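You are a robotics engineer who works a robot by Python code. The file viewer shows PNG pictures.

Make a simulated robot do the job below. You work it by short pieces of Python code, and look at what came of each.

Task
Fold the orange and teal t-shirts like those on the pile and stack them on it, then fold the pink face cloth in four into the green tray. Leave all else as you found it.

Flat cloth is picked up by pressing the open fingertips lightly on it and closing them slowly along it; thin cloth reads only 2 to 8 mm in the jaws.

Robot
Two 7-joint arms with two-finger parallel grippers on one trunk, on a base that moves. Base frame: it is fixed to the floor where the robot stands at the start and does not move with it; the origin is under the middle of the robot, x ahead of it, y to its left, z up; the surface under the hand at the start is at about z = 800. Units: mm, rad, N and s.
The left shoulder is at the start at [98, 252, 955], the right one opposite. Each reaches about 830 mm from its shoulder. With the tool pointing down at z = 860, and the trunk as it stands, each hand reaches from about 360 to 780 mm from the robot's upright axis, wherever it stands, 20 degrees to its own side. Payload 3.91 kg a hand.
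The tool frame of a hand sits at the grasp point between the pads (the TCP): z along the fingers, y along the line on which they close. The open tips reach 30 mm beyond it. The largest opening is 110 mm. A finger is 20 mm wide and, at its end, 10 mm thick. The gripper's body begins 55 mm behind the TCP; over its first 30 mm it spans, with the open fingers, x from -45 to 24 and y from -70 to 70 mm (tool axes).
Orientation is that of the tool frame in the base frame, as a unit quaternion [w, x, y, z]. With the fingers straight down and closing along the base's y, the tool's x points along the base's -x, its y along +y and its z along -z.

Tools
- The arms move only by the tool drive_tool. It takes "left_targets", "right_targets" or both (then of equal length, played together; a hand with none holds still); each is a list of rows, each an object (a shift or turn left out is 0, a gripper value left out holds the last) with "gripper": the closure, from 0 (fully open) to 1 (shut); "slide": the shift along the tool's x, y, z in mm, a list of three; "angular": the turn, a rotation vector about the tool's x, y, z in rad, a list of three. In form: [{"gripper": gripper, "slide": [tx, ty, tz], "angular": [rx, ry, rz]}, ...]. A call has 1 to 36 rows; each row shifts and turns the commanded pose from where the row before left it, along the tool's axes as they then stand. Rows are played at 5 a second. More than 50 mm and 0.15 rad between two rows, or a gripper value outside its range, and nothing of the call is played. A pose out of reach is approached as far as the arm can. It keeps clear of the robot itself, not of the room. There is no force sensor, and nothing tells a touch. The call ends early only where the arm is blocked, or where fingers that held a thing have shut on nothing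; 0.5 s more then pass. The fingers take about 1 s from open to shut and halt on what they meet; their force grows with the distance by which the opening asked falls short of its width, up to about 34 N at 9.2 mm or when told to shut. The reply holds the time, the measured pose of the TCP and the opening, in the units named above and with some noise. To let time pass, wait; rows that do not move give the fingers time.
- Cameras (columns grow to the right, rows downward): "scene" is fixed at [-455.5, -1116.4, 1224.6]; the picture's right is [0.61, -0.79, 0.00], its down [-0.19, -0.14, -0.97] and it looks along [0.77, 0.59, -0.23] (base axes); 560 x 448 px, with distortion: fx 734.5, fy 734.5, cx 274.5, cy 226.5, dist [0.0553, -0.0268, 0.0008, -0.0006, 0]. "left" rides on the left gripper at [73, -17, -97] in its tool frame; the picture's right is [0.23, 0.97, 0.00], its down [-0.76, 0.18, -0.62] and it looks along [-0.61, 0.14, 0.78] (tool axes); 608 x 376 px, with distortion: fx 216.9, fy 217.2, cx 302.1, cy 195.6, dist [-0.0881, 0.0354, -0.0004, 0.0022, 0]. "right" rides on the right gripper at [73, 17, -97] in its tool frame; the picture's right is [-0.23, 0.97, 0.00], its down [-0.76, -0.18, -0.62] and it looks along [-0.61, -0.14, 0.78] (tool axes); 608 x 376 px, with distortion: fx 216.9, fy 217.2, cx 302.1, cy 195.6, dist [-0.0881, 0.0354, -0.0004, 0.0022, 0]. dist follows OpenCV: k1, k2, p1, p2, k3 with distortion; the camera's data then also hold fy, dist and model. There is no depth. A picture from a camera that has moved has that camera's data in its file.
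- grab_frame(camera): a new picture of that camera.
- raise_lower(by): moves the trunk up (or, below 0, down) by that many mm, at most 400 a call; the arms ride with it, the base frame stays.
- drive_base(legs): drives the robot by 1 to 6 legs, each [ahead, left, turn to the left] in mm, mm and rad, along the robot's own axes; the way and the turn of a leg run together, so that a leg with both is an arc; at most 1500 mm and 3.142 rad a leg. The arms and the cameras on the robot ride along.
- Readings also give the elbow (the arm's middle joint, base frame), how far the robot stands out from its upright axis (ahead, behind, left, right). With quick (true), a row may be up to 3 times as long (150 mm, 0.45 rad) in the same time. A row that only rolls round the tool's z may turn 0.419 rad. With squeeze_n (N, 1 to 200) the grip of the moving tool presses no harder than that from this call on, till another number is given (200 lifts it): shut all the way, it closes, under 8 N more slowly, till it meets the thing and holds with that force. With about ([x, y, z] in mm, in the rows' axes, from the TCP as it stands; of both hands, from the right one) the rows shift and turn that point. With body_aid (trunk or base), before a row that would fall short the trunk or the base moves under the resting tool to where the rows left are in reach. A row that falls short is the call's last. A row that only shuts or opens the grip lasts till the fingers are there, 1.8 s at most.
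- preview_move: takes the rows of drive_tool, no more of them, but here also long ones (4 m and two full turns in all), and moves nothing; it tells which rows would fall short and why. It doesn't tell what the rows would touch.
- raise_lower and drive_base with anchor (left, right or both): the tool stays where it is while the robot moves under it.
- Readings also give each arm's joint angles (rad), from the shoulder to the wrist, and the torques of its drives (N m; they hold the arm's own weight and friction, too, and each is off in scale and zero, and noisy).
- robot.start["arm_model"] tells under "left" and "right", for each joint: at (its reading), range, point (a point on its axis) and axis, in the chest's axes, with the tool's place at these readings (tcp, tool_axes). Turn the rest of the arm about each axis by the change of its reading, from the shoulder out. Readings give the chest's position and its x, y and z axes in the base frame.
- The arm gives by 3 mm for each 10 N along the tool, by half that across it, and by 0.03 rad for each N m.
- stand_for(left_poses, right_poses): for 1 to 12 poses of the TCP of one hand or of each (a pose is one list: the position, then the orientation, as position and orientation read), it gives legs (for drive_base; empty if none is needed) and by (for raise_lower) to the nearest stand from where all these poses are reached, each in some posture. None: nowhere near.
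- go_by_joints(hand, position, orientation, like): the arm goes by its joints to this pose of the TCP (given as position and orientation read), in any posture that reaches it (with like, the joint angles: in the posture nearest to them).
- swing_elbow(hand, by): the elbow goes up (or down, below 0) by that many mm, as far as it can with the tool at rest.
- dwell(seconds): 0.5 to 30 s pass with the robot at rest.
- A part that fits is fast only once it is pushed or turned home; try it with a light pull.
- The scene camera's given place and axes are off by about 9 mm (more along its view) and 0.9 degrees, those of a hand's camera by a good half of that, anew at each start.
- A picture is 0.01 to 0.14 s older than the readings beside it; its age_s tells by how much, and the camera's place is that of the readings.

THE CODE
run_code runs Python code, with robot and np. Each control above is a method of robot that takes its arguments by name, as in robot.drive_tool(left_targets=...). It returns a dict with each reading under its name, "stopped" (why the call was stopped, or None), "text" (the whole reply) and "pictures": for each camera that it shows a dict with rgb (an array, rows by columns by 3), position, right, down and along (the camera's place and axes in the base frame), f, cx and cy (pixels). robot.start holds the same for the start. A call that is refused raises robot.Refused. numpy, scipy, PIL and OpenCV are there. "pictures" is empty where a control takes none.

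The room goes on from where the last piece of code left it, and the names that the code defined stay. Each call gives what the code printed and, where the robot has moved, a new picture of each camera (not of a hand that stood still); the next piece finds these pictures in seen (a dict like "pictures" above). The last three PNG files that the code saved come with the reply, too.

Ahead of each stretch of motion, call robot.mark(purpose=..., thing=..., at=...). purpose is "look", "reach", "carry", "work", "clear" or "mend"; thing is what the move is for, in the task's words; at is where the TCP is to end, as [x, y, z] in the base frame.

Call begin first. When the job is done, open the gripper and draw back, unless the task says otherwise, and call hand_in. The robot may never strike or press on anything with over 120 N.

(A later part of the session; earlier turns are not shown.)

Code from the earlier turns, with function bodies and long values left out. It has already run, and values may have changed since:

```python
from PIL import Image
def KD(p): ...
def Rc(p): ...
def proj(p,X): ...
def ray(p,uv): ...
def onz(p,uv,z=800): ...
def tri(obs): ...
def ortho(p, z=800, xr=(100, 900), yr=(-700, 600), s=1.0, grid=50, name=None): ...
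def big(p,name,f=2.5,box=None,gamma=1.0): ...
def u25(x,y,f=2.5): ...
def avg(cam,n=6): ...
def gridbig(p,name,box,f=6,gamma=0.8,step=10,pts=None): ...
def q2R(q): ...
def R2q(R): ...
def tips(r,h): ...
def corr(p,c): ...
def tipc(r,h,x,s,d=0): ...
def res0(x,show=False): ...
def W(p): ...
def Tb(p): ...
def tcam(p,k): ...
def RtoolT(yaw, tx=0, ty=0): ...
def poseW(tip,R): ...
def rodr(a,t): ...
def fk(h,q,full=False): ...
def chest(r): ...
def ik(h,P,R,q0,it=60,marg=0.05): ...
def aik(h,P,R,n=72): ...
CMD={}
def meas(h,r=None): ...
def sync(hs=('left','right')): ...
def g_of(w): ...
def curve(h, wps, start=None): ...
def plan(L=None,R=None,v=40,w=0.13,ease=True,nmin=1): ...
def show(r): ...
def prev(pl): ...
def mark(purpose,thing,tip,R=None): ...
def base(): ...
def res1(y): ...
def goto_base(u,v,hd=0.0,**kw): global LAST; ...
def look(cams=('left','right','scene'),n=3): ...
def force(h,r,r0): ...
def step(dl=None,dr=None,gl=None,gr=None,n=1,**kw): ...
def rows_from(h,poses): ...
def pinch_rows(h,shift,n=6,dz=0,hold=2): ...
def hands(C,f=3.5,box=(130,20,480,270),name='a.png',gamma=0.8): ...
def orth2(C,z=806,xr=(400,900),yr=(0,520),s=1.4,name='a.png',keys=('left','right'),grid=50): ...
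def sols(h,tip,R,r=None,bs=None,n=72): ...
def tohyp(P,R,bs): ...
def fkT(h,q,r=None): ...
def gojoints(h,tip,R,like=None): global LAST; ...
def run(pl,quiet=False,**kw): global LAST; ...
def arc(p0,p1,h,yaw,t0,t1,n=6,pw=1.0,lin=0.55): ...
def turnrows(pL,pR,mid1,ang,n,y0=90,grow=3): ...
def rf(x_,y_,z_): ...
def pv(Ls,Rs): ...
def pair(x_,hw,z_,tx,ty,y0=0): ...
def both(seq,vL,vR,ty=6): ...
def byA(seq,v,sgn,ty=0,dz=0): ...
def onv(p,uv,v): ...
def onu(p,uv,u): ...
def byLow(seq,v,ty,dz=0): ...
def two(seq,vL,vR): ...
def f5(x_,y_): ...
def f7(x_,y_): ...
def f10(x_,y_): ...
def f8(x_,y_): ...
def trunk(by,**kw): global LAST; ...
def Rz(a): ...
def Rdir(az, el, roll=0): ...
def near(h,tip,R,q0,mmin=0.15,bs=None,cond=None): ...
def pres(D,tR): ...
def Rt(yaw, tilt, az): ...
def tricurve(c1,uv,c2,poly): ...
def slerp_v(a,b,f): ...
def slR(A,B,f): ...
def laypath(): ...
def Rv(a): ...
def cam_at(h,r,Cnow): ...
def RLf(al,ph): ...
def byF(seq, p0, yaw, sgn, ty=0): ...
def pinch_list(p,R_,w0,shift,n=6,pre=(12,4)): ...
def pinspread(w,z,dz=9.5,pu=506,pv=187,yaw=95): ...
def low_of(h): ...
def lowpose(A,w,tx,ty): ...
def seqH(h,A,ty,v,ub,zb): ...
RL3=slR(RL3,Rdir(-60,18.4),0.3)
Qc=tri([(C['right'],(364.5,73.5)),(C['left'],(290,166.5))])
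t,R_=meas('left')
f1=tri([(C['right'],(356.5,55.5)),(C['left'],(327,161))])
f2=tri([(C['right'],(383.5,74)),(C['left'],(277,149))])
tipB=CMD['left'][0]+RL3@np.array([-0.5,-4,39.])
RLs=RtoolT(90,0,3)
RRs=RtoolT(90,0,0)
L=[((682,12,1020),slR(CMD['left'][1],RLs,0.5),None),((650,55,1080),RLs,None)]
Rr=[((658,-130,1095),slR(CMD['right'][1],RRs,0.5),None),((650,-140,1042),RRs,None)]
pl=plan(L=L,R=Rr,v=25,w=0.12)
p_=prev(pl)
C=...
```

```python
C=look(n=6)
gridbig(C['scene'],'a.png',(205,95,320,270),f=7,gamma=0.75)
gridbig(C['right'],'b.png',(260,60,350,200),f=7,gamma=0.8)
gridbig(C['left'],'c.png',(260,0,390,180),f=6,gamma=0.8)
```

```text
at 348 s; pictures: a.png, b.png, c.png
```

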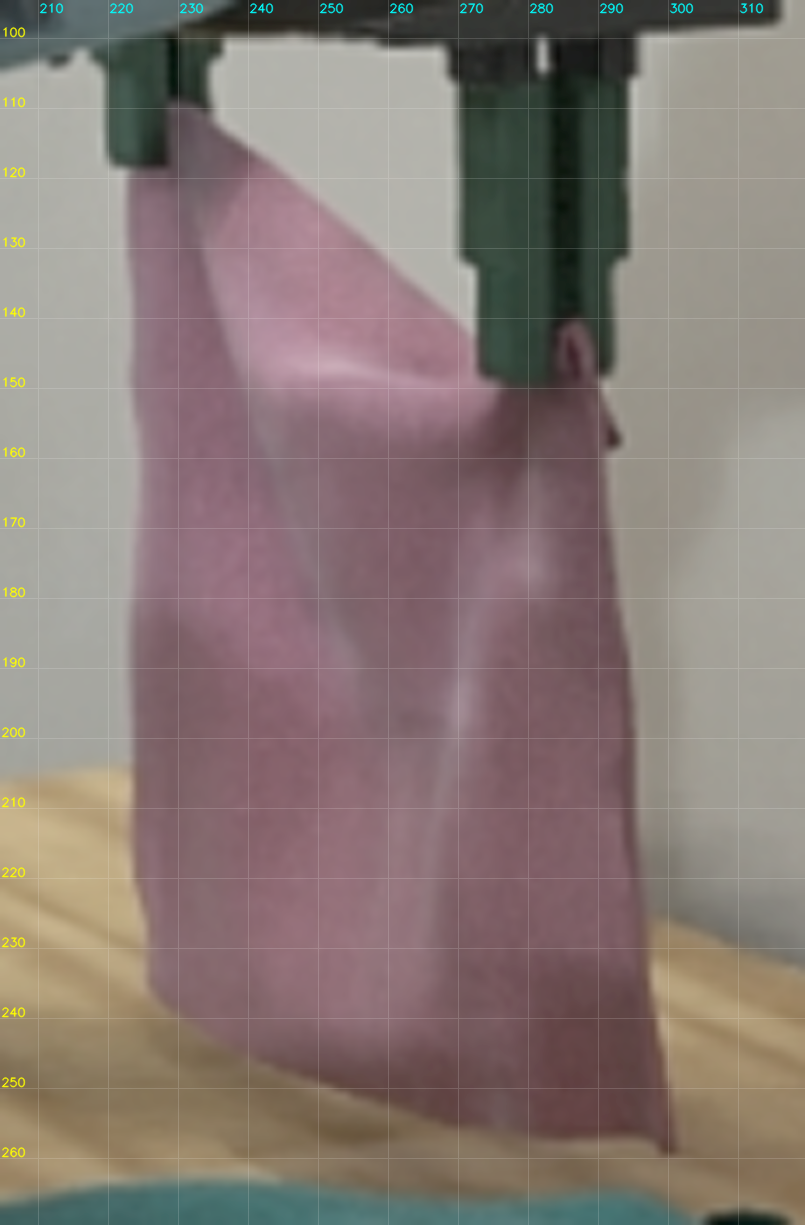

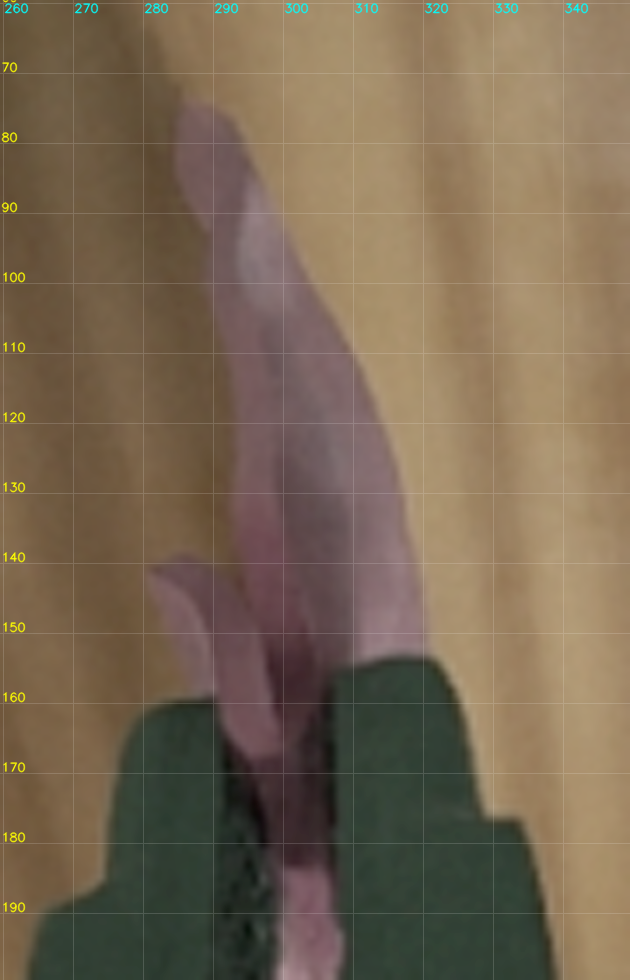

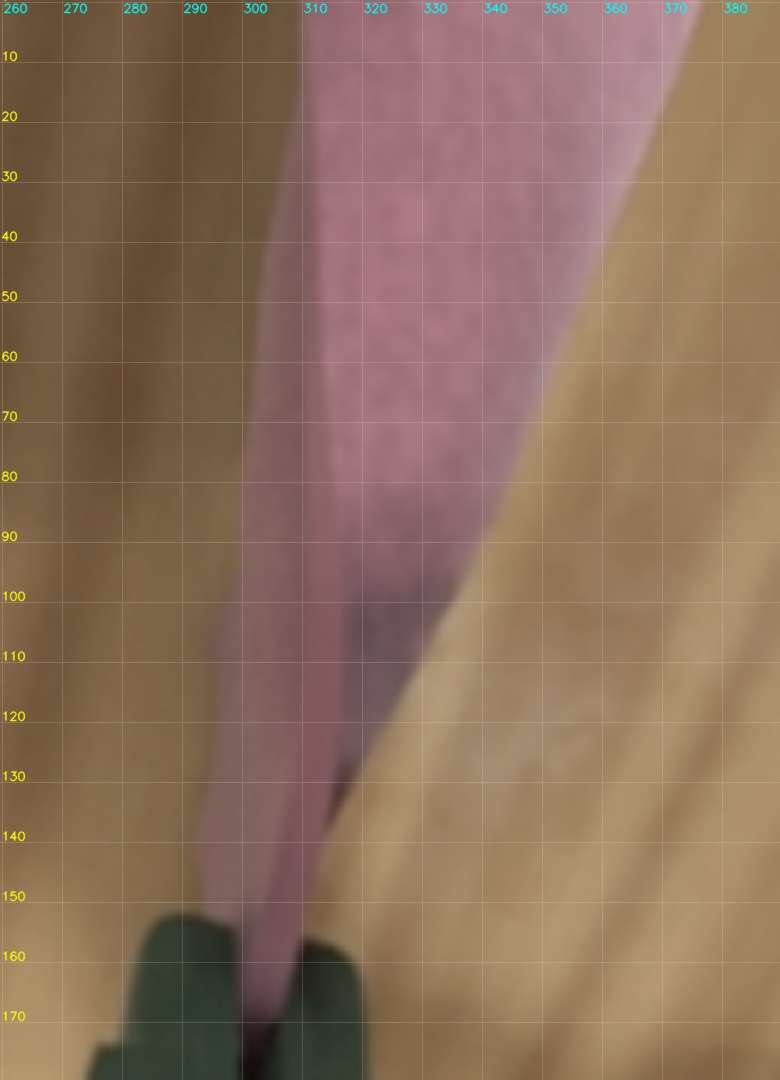

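```python
S=C['scene']
print('tips',proj(S,meas('left')[0]),proj(S,meas('right')[0]))
print('BR',tri([(S,(300.5,259.3)),(C['right'],(287,74.5))]))
print('BL',tri([(S,(226,236)),(C['left'],(294.5,106))]))
print('TRcorner',tri([(S,(293,158.5)),(C['right'],(281,141))]))
for uv in [(226,236),(240,245.5),(260,253),(280,257),(300.5,259.3),(223,119),(229,108.5),(272,142),(286,140),(289.5,150)]:
    print(uv,onu(S,uv,650).round(0))
```

```text
tips [228.518 116.871] [283.908 149.483]
BR (array([ 664.517, -173.294,  852.126]), [0.7, 0.7])
BL (array([650.992,  73.536, 840.155]), [2.0, 2.0])
TRcorner (array([ 660.255, -155.996, 1028.66 ]), [1.2, 1.2])
(226, 236) [650.  76. 840.]
(240, 245.5) [650.  19. 834.]
(260, 253) [650. -58. 837.]
(280, 257) [ 650. -128.  847.]
(300.5, 259.3) [ 650. -193.  860.]
(223, 119) [ 650.   78. 1076.]
(229, 108.5) [ 650.   53. 1098.]
(272, 142) [ 650. -102. 1052.]
(286, 140) [ 650. -148. 1060.]
(289.5, 150) [ 650. -158. 1044.]
at 348 s; pictures: none, as the robot has not moved
```

```python
seq=[(640,1000,5),(600,950,12),(552,908,12),(500,877,4)]
L=[((u,61,z+49),RtoolT(90,t,3),None) for u,z,t in seq]
Rr=[((u,-146,z),RtoolT(90,t,0),None) for u,z,t in seq]
pl=plan(L=L,R=Rr,v=22,w=0.12)
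p_=prev(pl);print(len(pl['left']))
if 'every row' in p_['text']:
    mark('work','pink face cloth',(500,-146,877),RtoolT(90,4,0))
    r=run(pl)
    C=look(n=4)
    hands(C,f=1.6,box=(0,0,608,376),name='a.png')
    big(C['scene'],'b.png',f=4,box=(100,130,340,330))
```

```text
preview: every row is in reach
12
t=351.1 stopped=None
 left: tip [499.3  61.2 927.5] err [-0.7  0.2  1.5] ang 0.006 w 2.9 q [ 1.96  0.63 -1.44  2.11 -1.65  1.62 -0.1 ] tq [16.5 -0.2  7.3 -1.6 -0.   0.1 -0. ]
 right: tip [ 500.2 -144.9  878.7] err [0.2 1.1 1.7] ang 0.006 w 7.9 q [ 2.05  0.54 -1.69  2.05  1.45 -1.46 -0.05] tq [15.2  1.1  7.4  0.   0.2 -0.2  0.1]
at 351 s; pictures: scene, right, left, a.png, b.png
```

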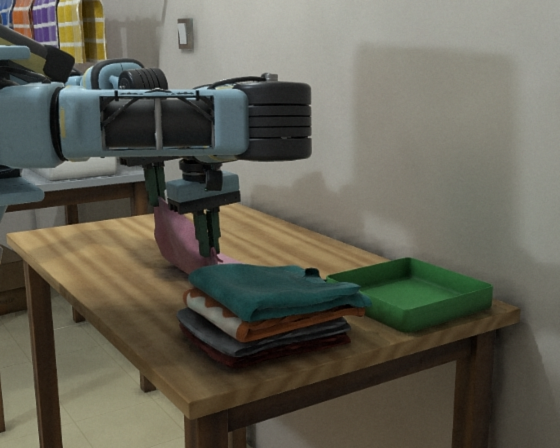

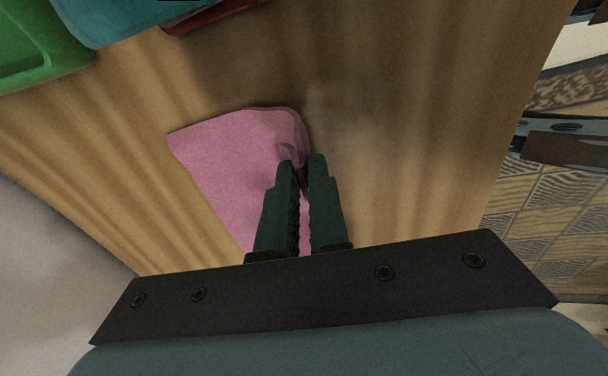

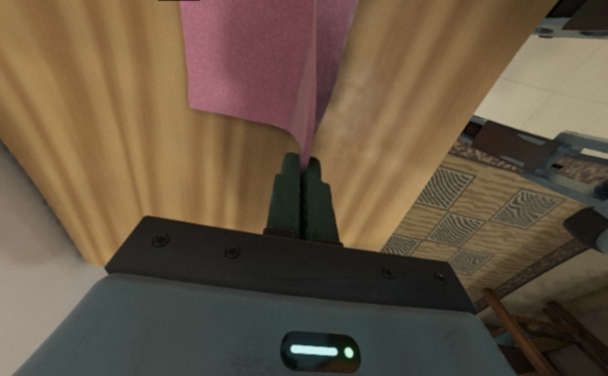

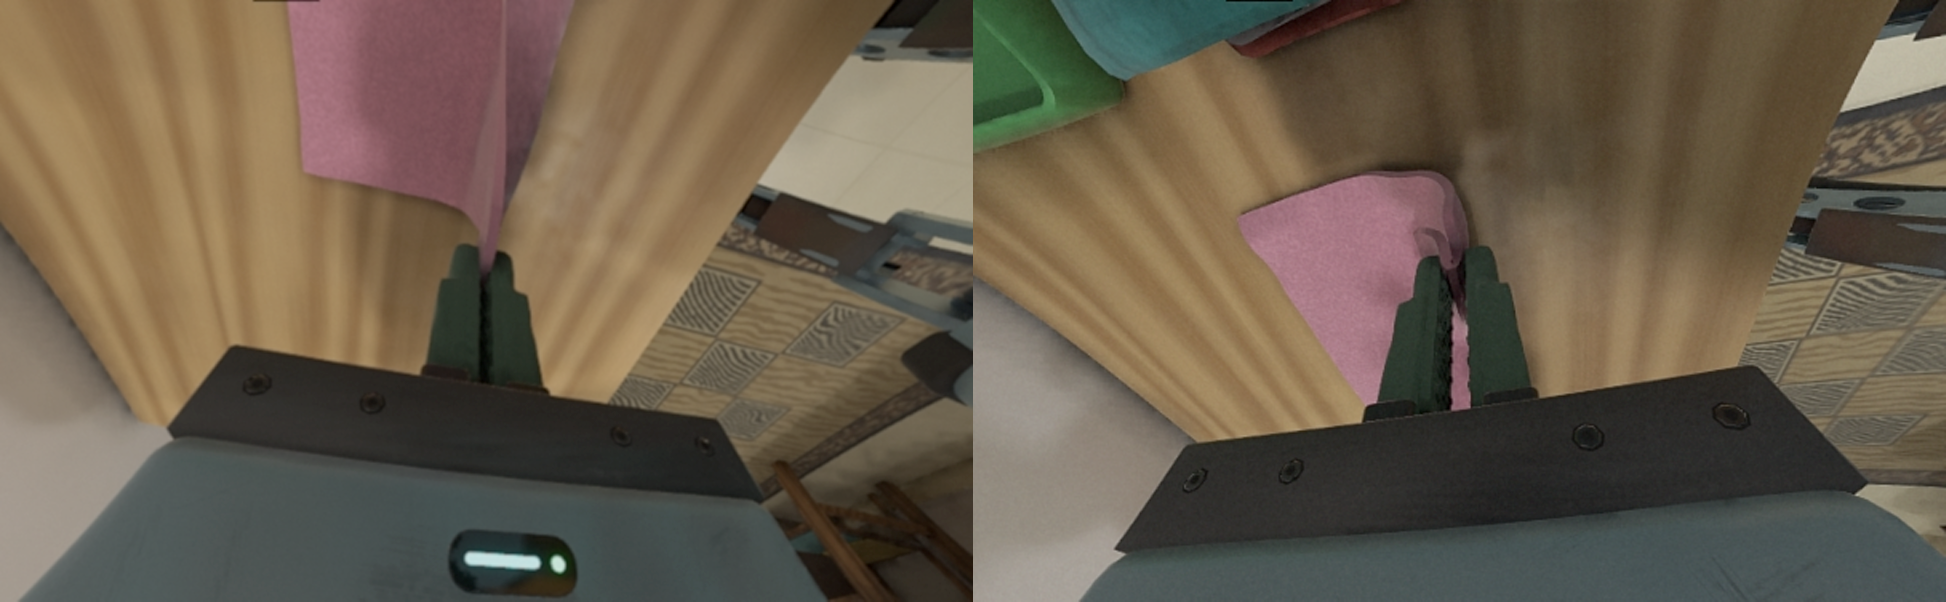

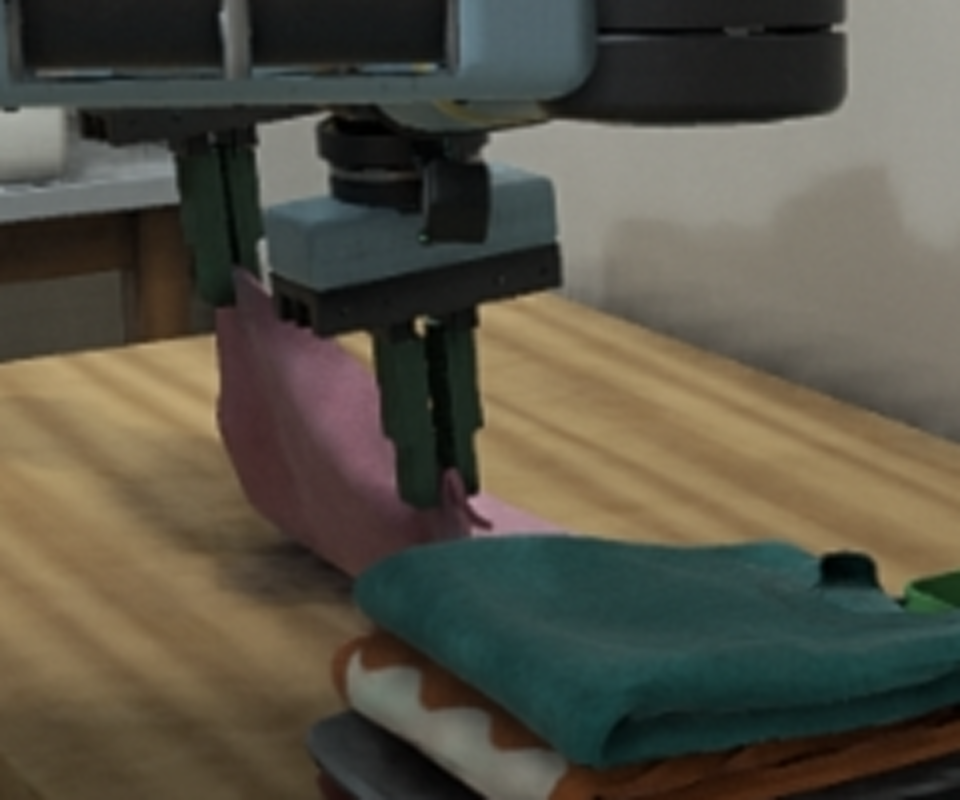

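```python
a=ortho(C['left'],z=804,xr=(440,700),yr=(-220,130),s=2.5,grid=25)
b=ortho(C['right'],z=804,xr=(440,700),yr=(-220,130),s=2.5,grid=25)
Image.fromarray(np.hstack([a,b])).save('a.png')
print(onz(C['left'],(189.5,107),804),onz(C['right'],(165.5,133.5),804))
```

```text
[637.006  82.33  804.   ] [ 644.008 -170.415  804.   ]
at 351 s; pictures: a.png
```

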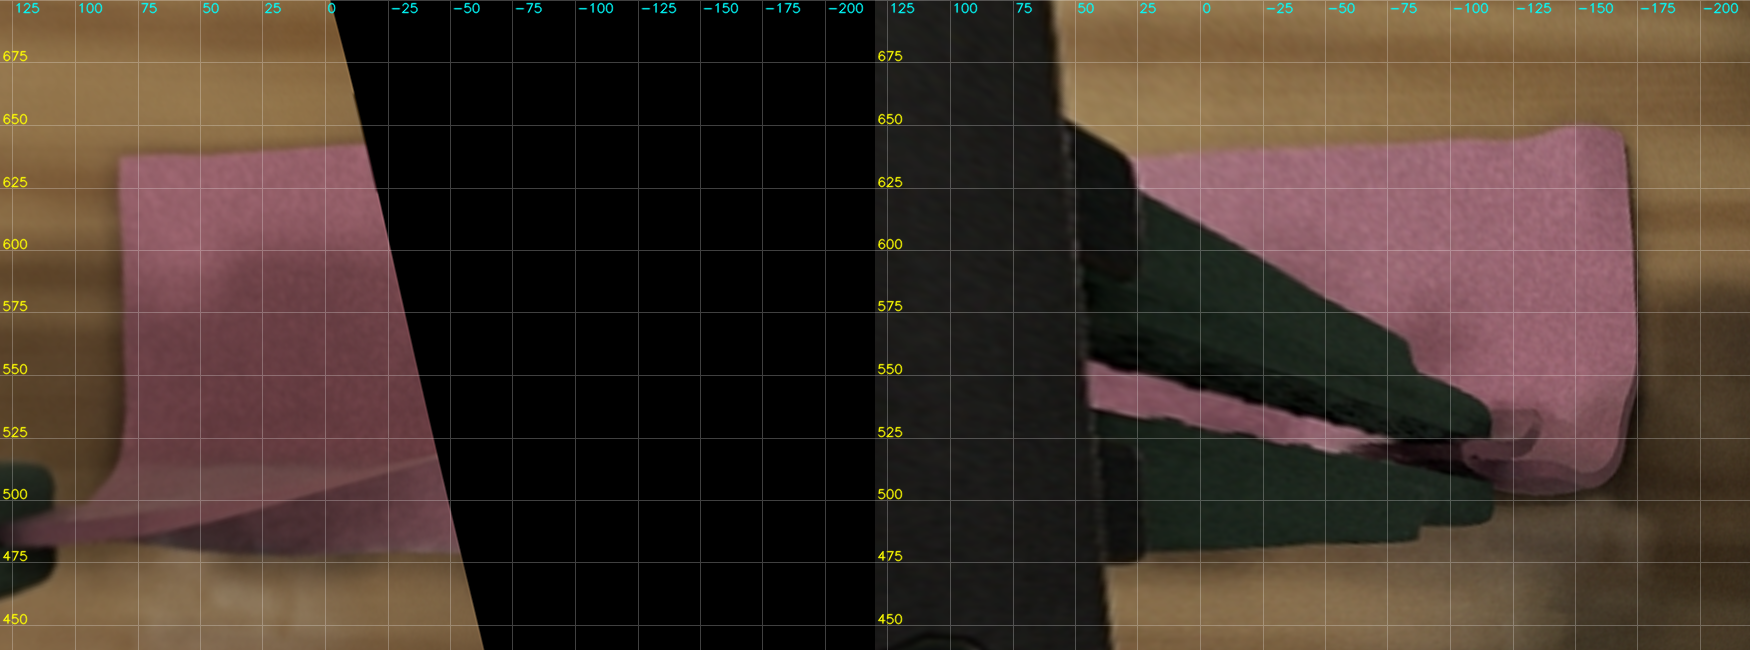

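```python
L=[((535,62,912),RtoolT(91,-8,3),None),((575,63,882),RtoolT(91,-20,3),None),((602,64,848),RtoolT(91,-30,3),None),((615,65,816),RtoolT(91,-34,3),None)]
Rr=[((523,-147,872),RtoolT(91,-2,0),None),((551,-149,857),RtoolT(91,-8,0),None),((573,-150,836),RtoolT(91,-12,0),None),((585,-151,814),RtoolT(91,-12,0),None)]
pl=plan(L=L,R=Rr,v=[22,22,20,14],w=0.1)
p_=prev(pl);print(len(pl['left']))
if 'every row' in p_['text']:
    mark('work','pink face cloth',(585,-151,814),RtoolT(91,-12,0))
    r=run(pl)
    C=look(n=4)
    hands(C,f=2.4,box=(100,0,500,300),name='a.png')
    a=ortho(C['left'],z=806,xr=(460,700),yr=(-220,130),s=2.5,grid=25)
    b=ortho(C['right'],z=806,xr=(460,700),yr=(-220,130),s=2.5,grid=25)
    Image.fromarray(np.hstack([a,b])).save('c.png')
    big(C['scene'],'b.png',f=4,box=(100,130,340,330))
```

```text
preview: every row is in reach
11
t=353.9 stopped=None
 left: tip [614.9  65.4 817.6] err [-0.1  0.4  1.6] ang 0.005 w 2.9 q [ 1.81  0.12 -1.53  0.66 -1.36  1.87 -0.96] tq [23.8  0.1  3.9 -0.6  0.1  0.5  0. ]
 right: tip [ 585.4 -150.3  815.5] err [0.4 0.7 1.5] ang 0.005 w 7.9 q [ 1.91  0.37 -1.69  1.4   1.66 -1.5  -0.56] tq [18.6  1.4  7.2  0.7  0.2 -0.3  0.2]
at 354 s; pictures: scene, right, left, a.png, c.png, b.png
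```

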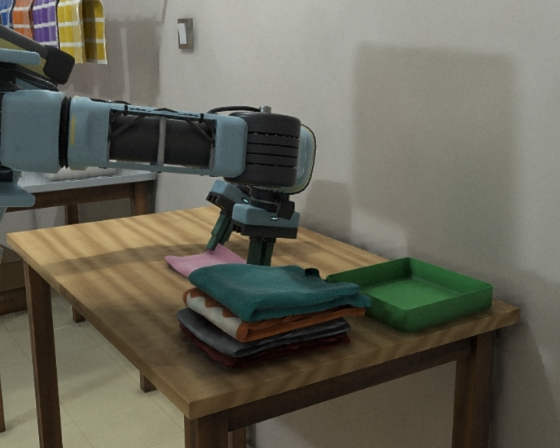

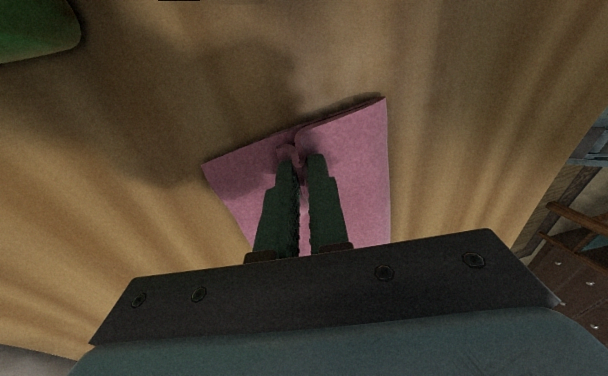

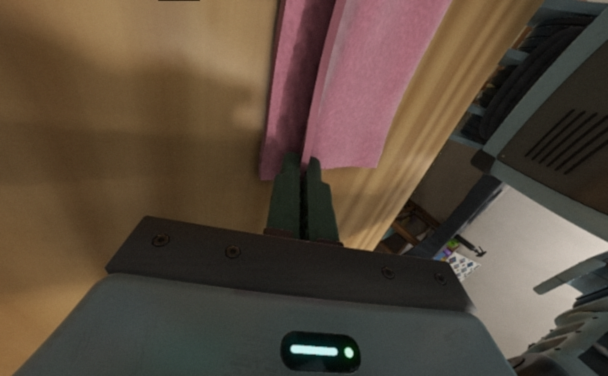

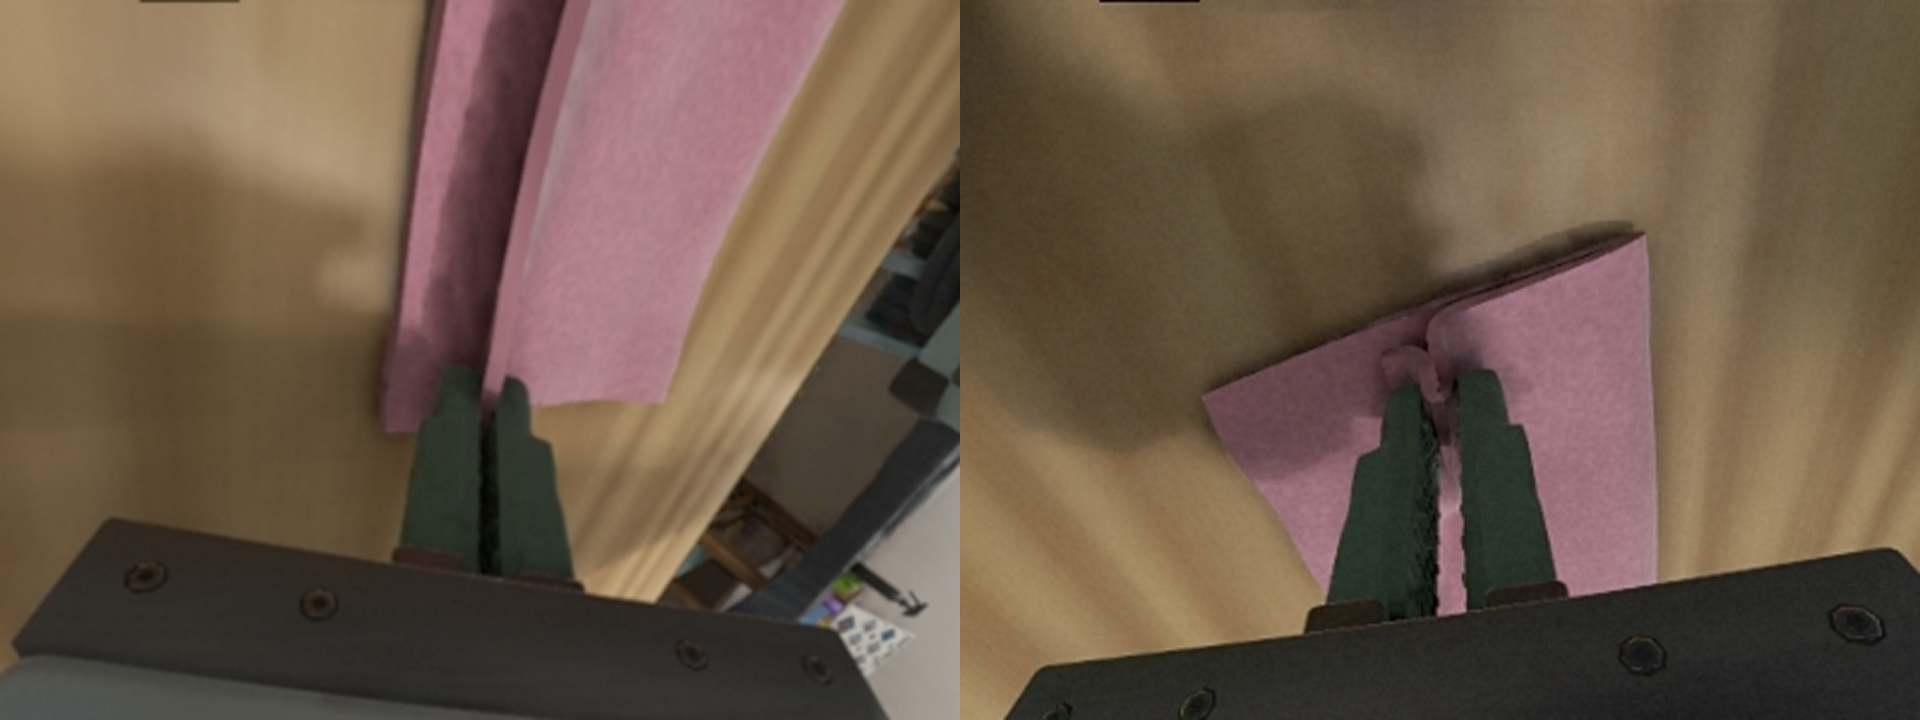

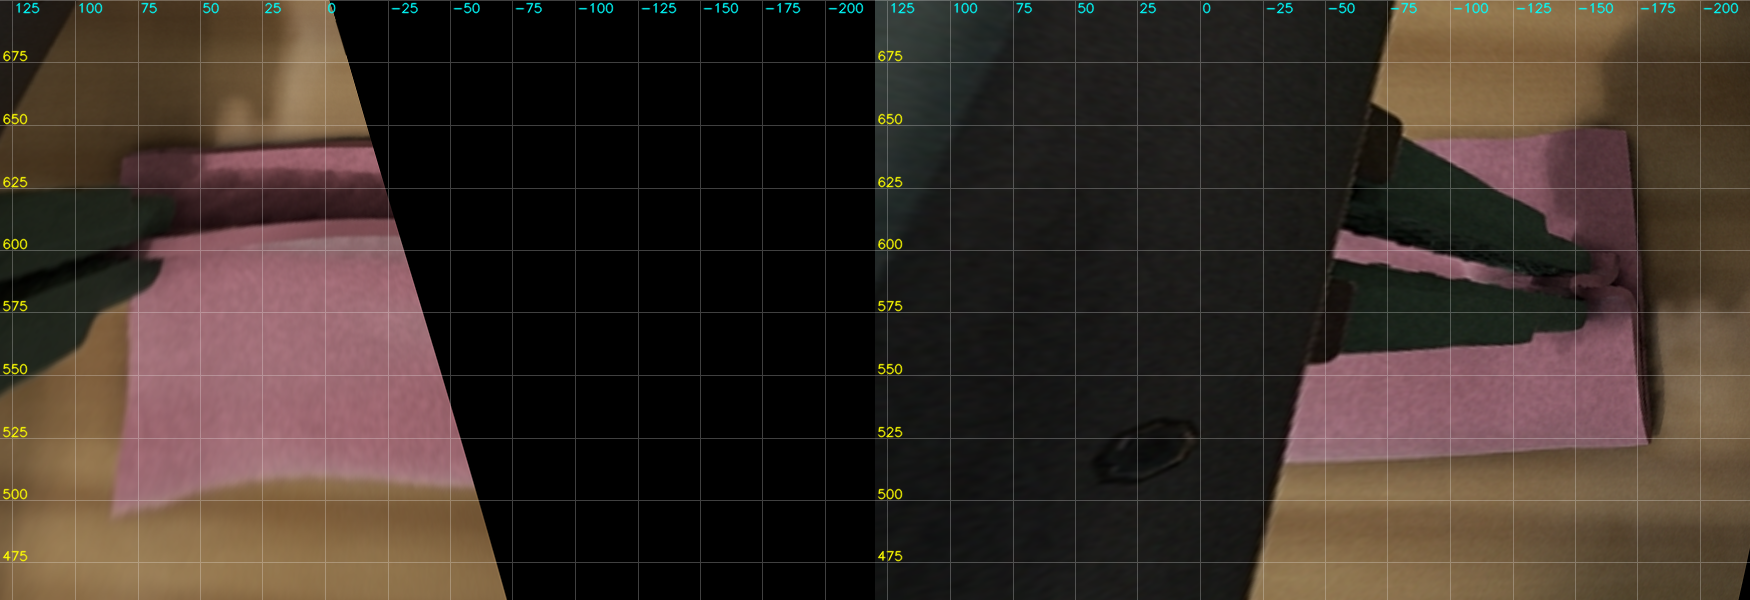

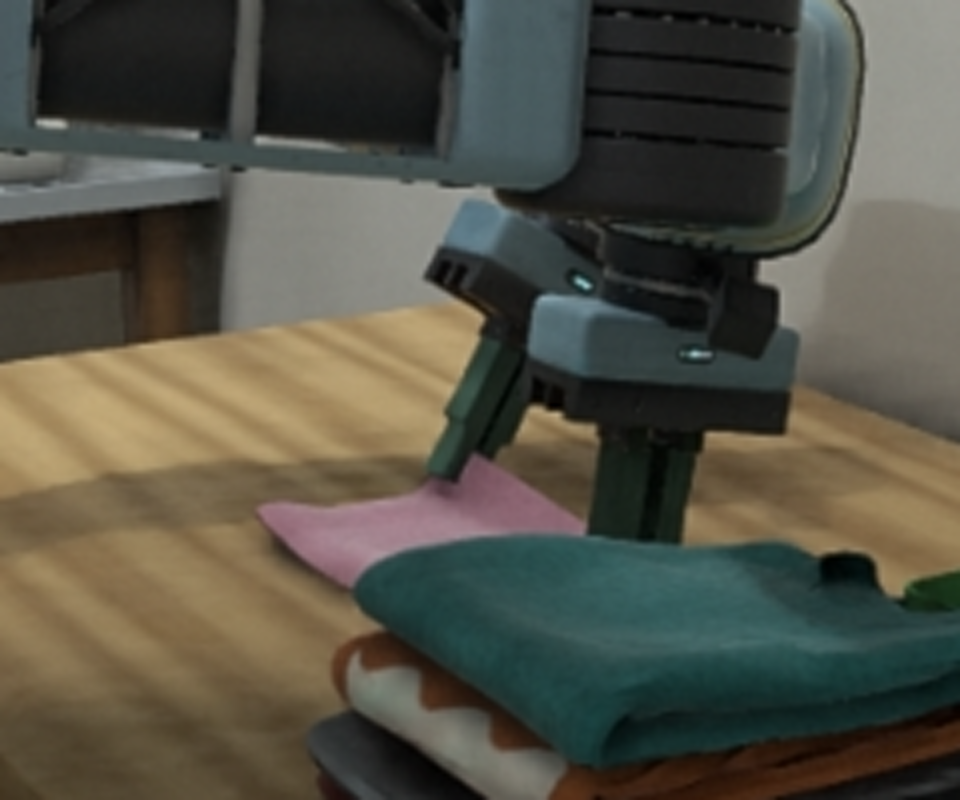

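```python
tR,RR_=CMD['right'];pin=tR+9*RR_[:,1]
Rr=byF([(0,pin[2],14,-10),(0,815.5,28,-6),(0,815,44,-3),(0,815,58,-2),(3,826,64,-1),(6,850,66,0)],pin,91,-1)
tL,RL_=CMD['left'];low=tL-6.5*RL_[:,1]
L=byF([(0,low[2],10,-34),(3,low[2]+0.5,18,-34),(12,low[2]+2,22,-33),(24,low[2]+5,24,-31),(32,low[2]+18,26,-27),(36,low[2]+45,30,-20)],low,91,1,3)
for a,b in zip(L,Rr): print(a[0].round(1),b[0].round(1))
pl={'left':L,'right':Rr}
for h in pl:
    print([ (round(np.linalg.norm(x_['slide'])),round(np.linalg.norm(x_['angular']),2)) for x_ in rows_from(h,pl[h])])
p_=prev(pl)
```

```text
[612.1  64.9 818. ] [ 588.  -150.9  813.8]
[611.8  64.9 820.7] [ 595.1 -150.8  813.5]
[619.   65.1 823.1] [ 603.2 -150.7  813.6]
[629.8  65.3 826.1] [ 610.2 -150.6  813.8]
[636.3  65.4 838.5] [ 616.2 -150.5  825.4]
[637.6  65.4 864.2] [ 620.2 -150.4  850. ]
[(4, np.float64(0.0)), (3, np.float64(0.0)), (7, np.float64(0.02)), (11, np.float64(0.03)), (14, np.float64(0.07)), (27, np.float64(0.12))]
[(2, np.float64(0.03)), (5, np.float64(0.07)), (7, np.float64(0.05)), (6, np.float64(0.02)), (13, np.float64(0.02)), (25, np.float64(0.02))]
preview: every row is in reach
at 354 s; pictures: scene
```

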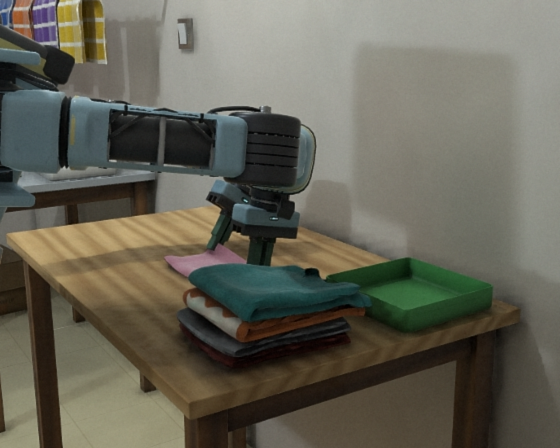

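```python
L2=[(tL,RL_,g_of(11))]+L[1:]+[(np.array([630,75,895.]),RtoolT(91,-12,3),None)]
R2=[(tR,RR_,g_of(15))]+Rr[1:]+[(np.array([615,-146,878.]),RtoolT(85,0,0),None)]
pl={'left':L2,'right':R2}
mark('clear','pink face cloth',(615,-146,878),RtoolT(85,0,0))
r=run(pl)
C=look(n=4)
hands(C,f=2.4,box=(100,0,500,300),name='a.png')
a=ortho(C['left'],z=807,xr=(460,700),yr=(-220,130),s=2.5,grid=25)
b=ortho(C['right'],z=807,xr=(460,700),yr=(-220,130),s=2.5,grid=25)
Image.fromarray(np.hstack([a,b])).save('c.png')
big(C['scene'],'b.png',f=4,box=(100,130,340,330))
```

```text
t=356.1 stopped=None
 left: tip [630.3  75.3 896.5] err [0.3 0.3 1.5] ang 0.003 w 30.6 q [ 1.95  0.41 -1.49  1.29 -1.47  1.67 -0.66] tq [22.6 -0.4  7.6 -1.3  0.2  0.3 -0. ]
 right: tip [ 615.8 -146.   878.7] err [0.8 0.  0.7] ang 0.006 w 66.6 q [ 2.04  0.4  -1.68  1.52  1.58 -1.46 -0.37] tq [18.8  0.6  7.9 -0.   0.2 -0.1  0.1]
at 356 s; pictures: scene, right, left, a.png, c.png, b.png
```

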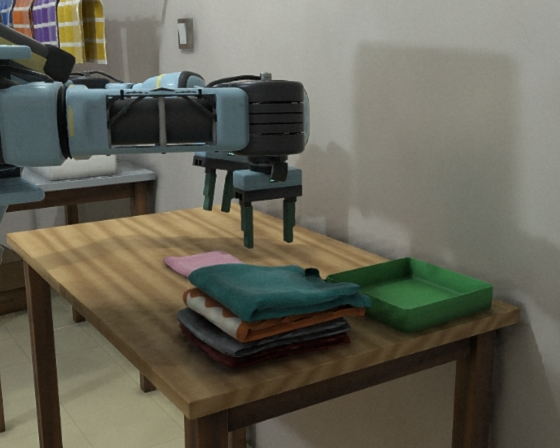

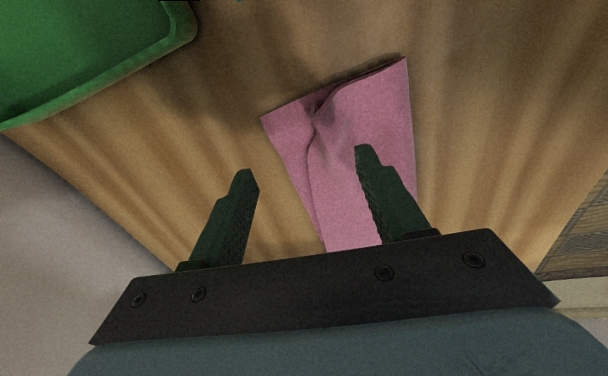

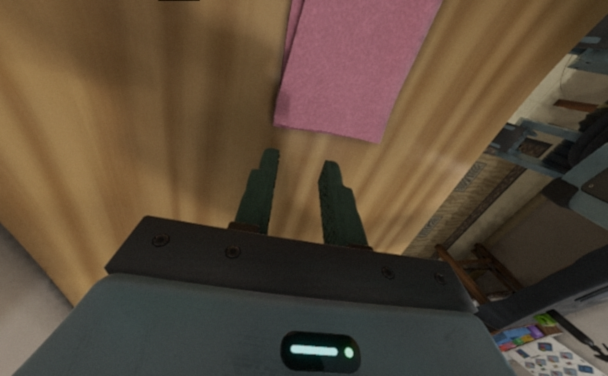

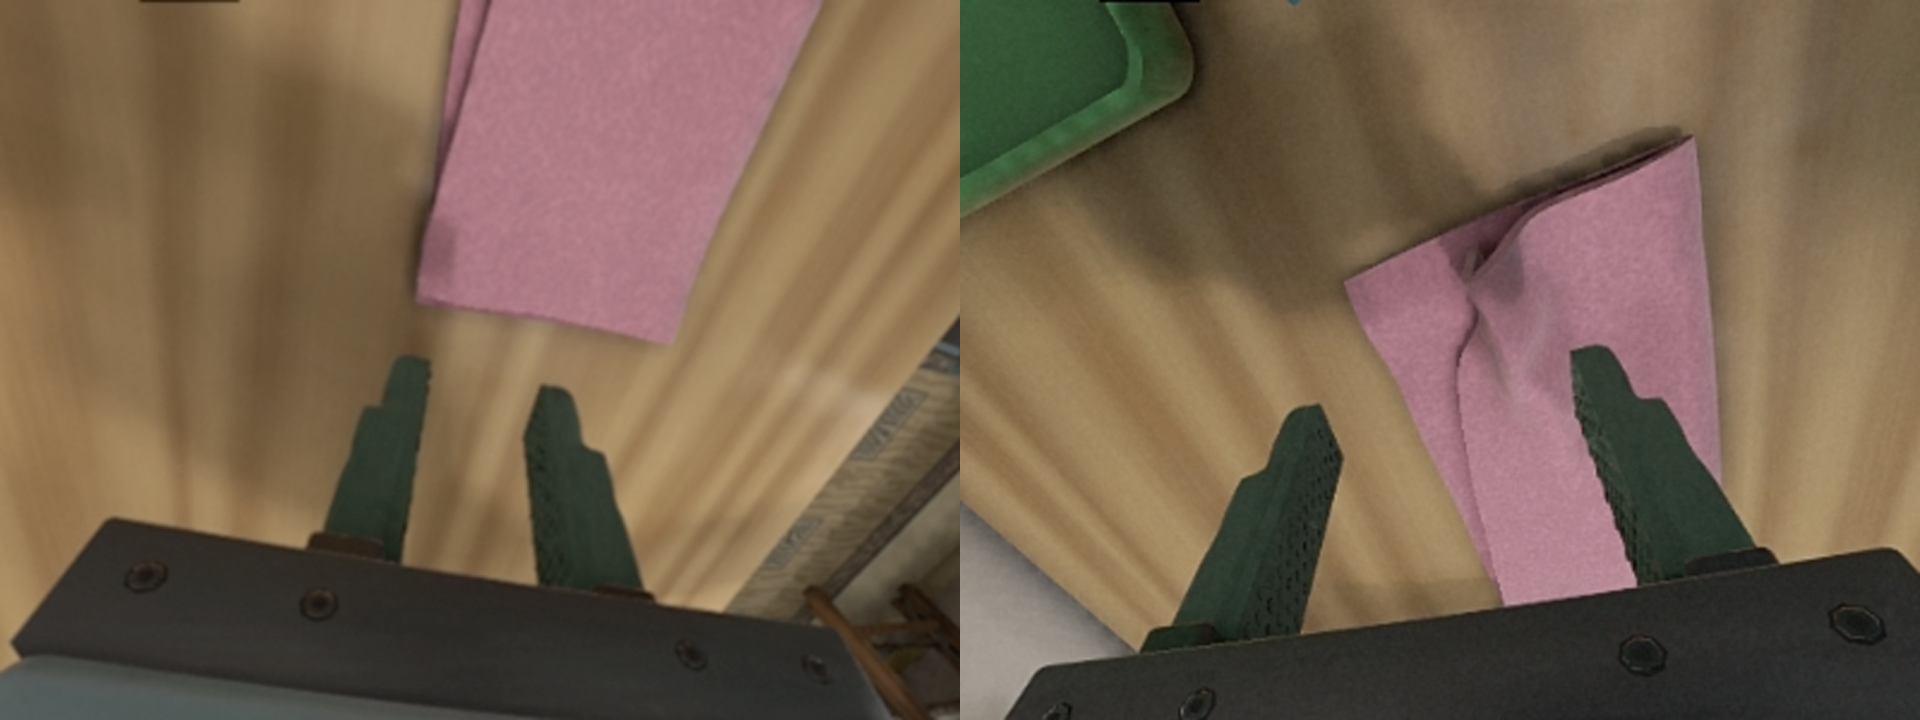

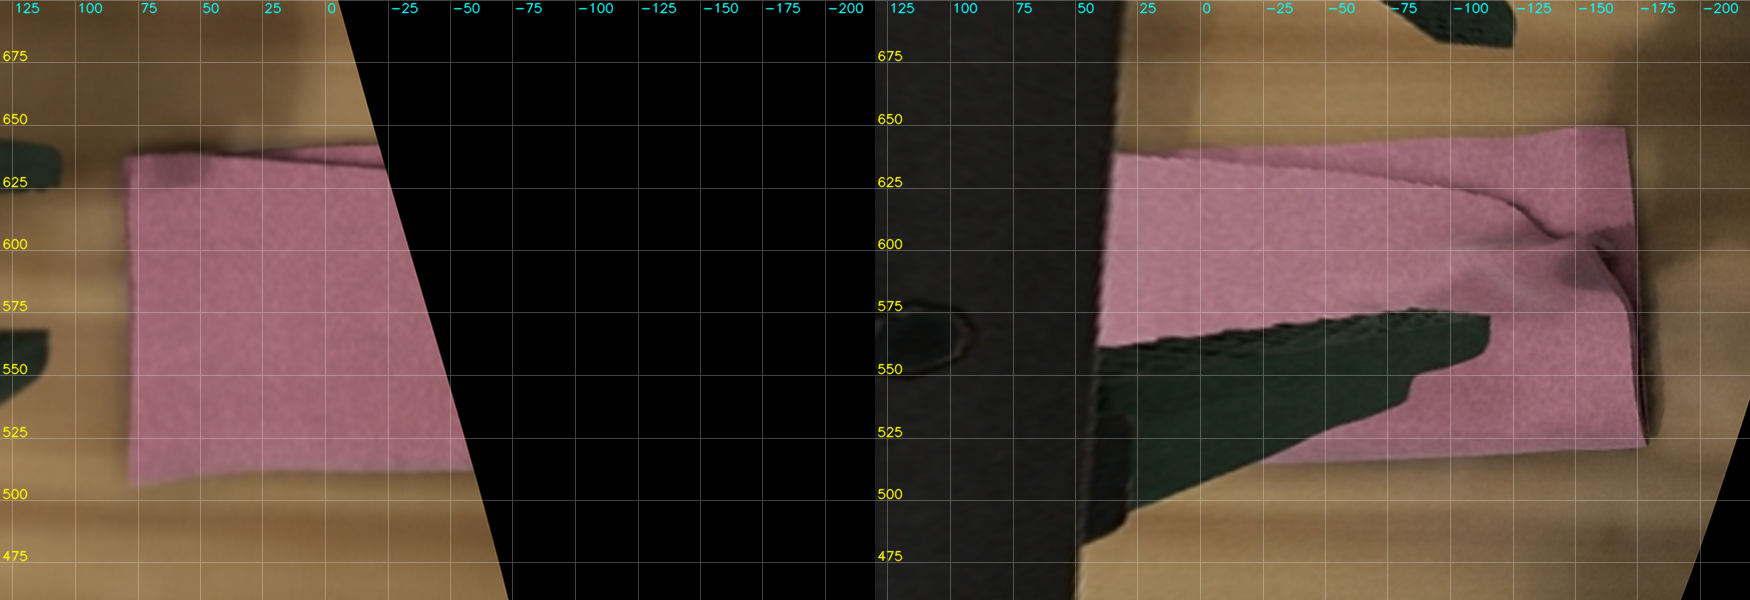

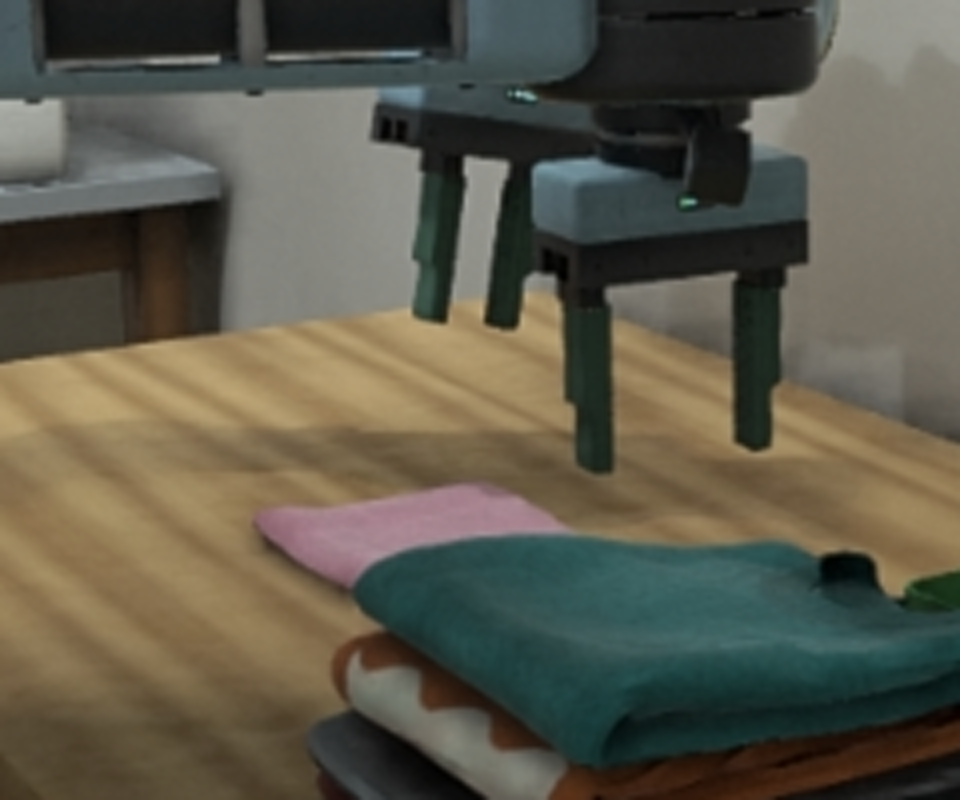

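```python
C=look(n=10)
gridbig(C['right'],'a.png',(255,50,415,200),f=8,gamma=0.7)
b=ortho(C['right'],z=810,xr=(510,670),yr=(-200,-60),s=7,grid=10)
Image.fromarray((255*(b/255.)**0.75).astype(np.uint8)).save('b.png')
print(C['right']['position'])
```

```text
[ 592.158 -215.949 1001.33 ]
at 356 s; pictures: a.png, b.png
```

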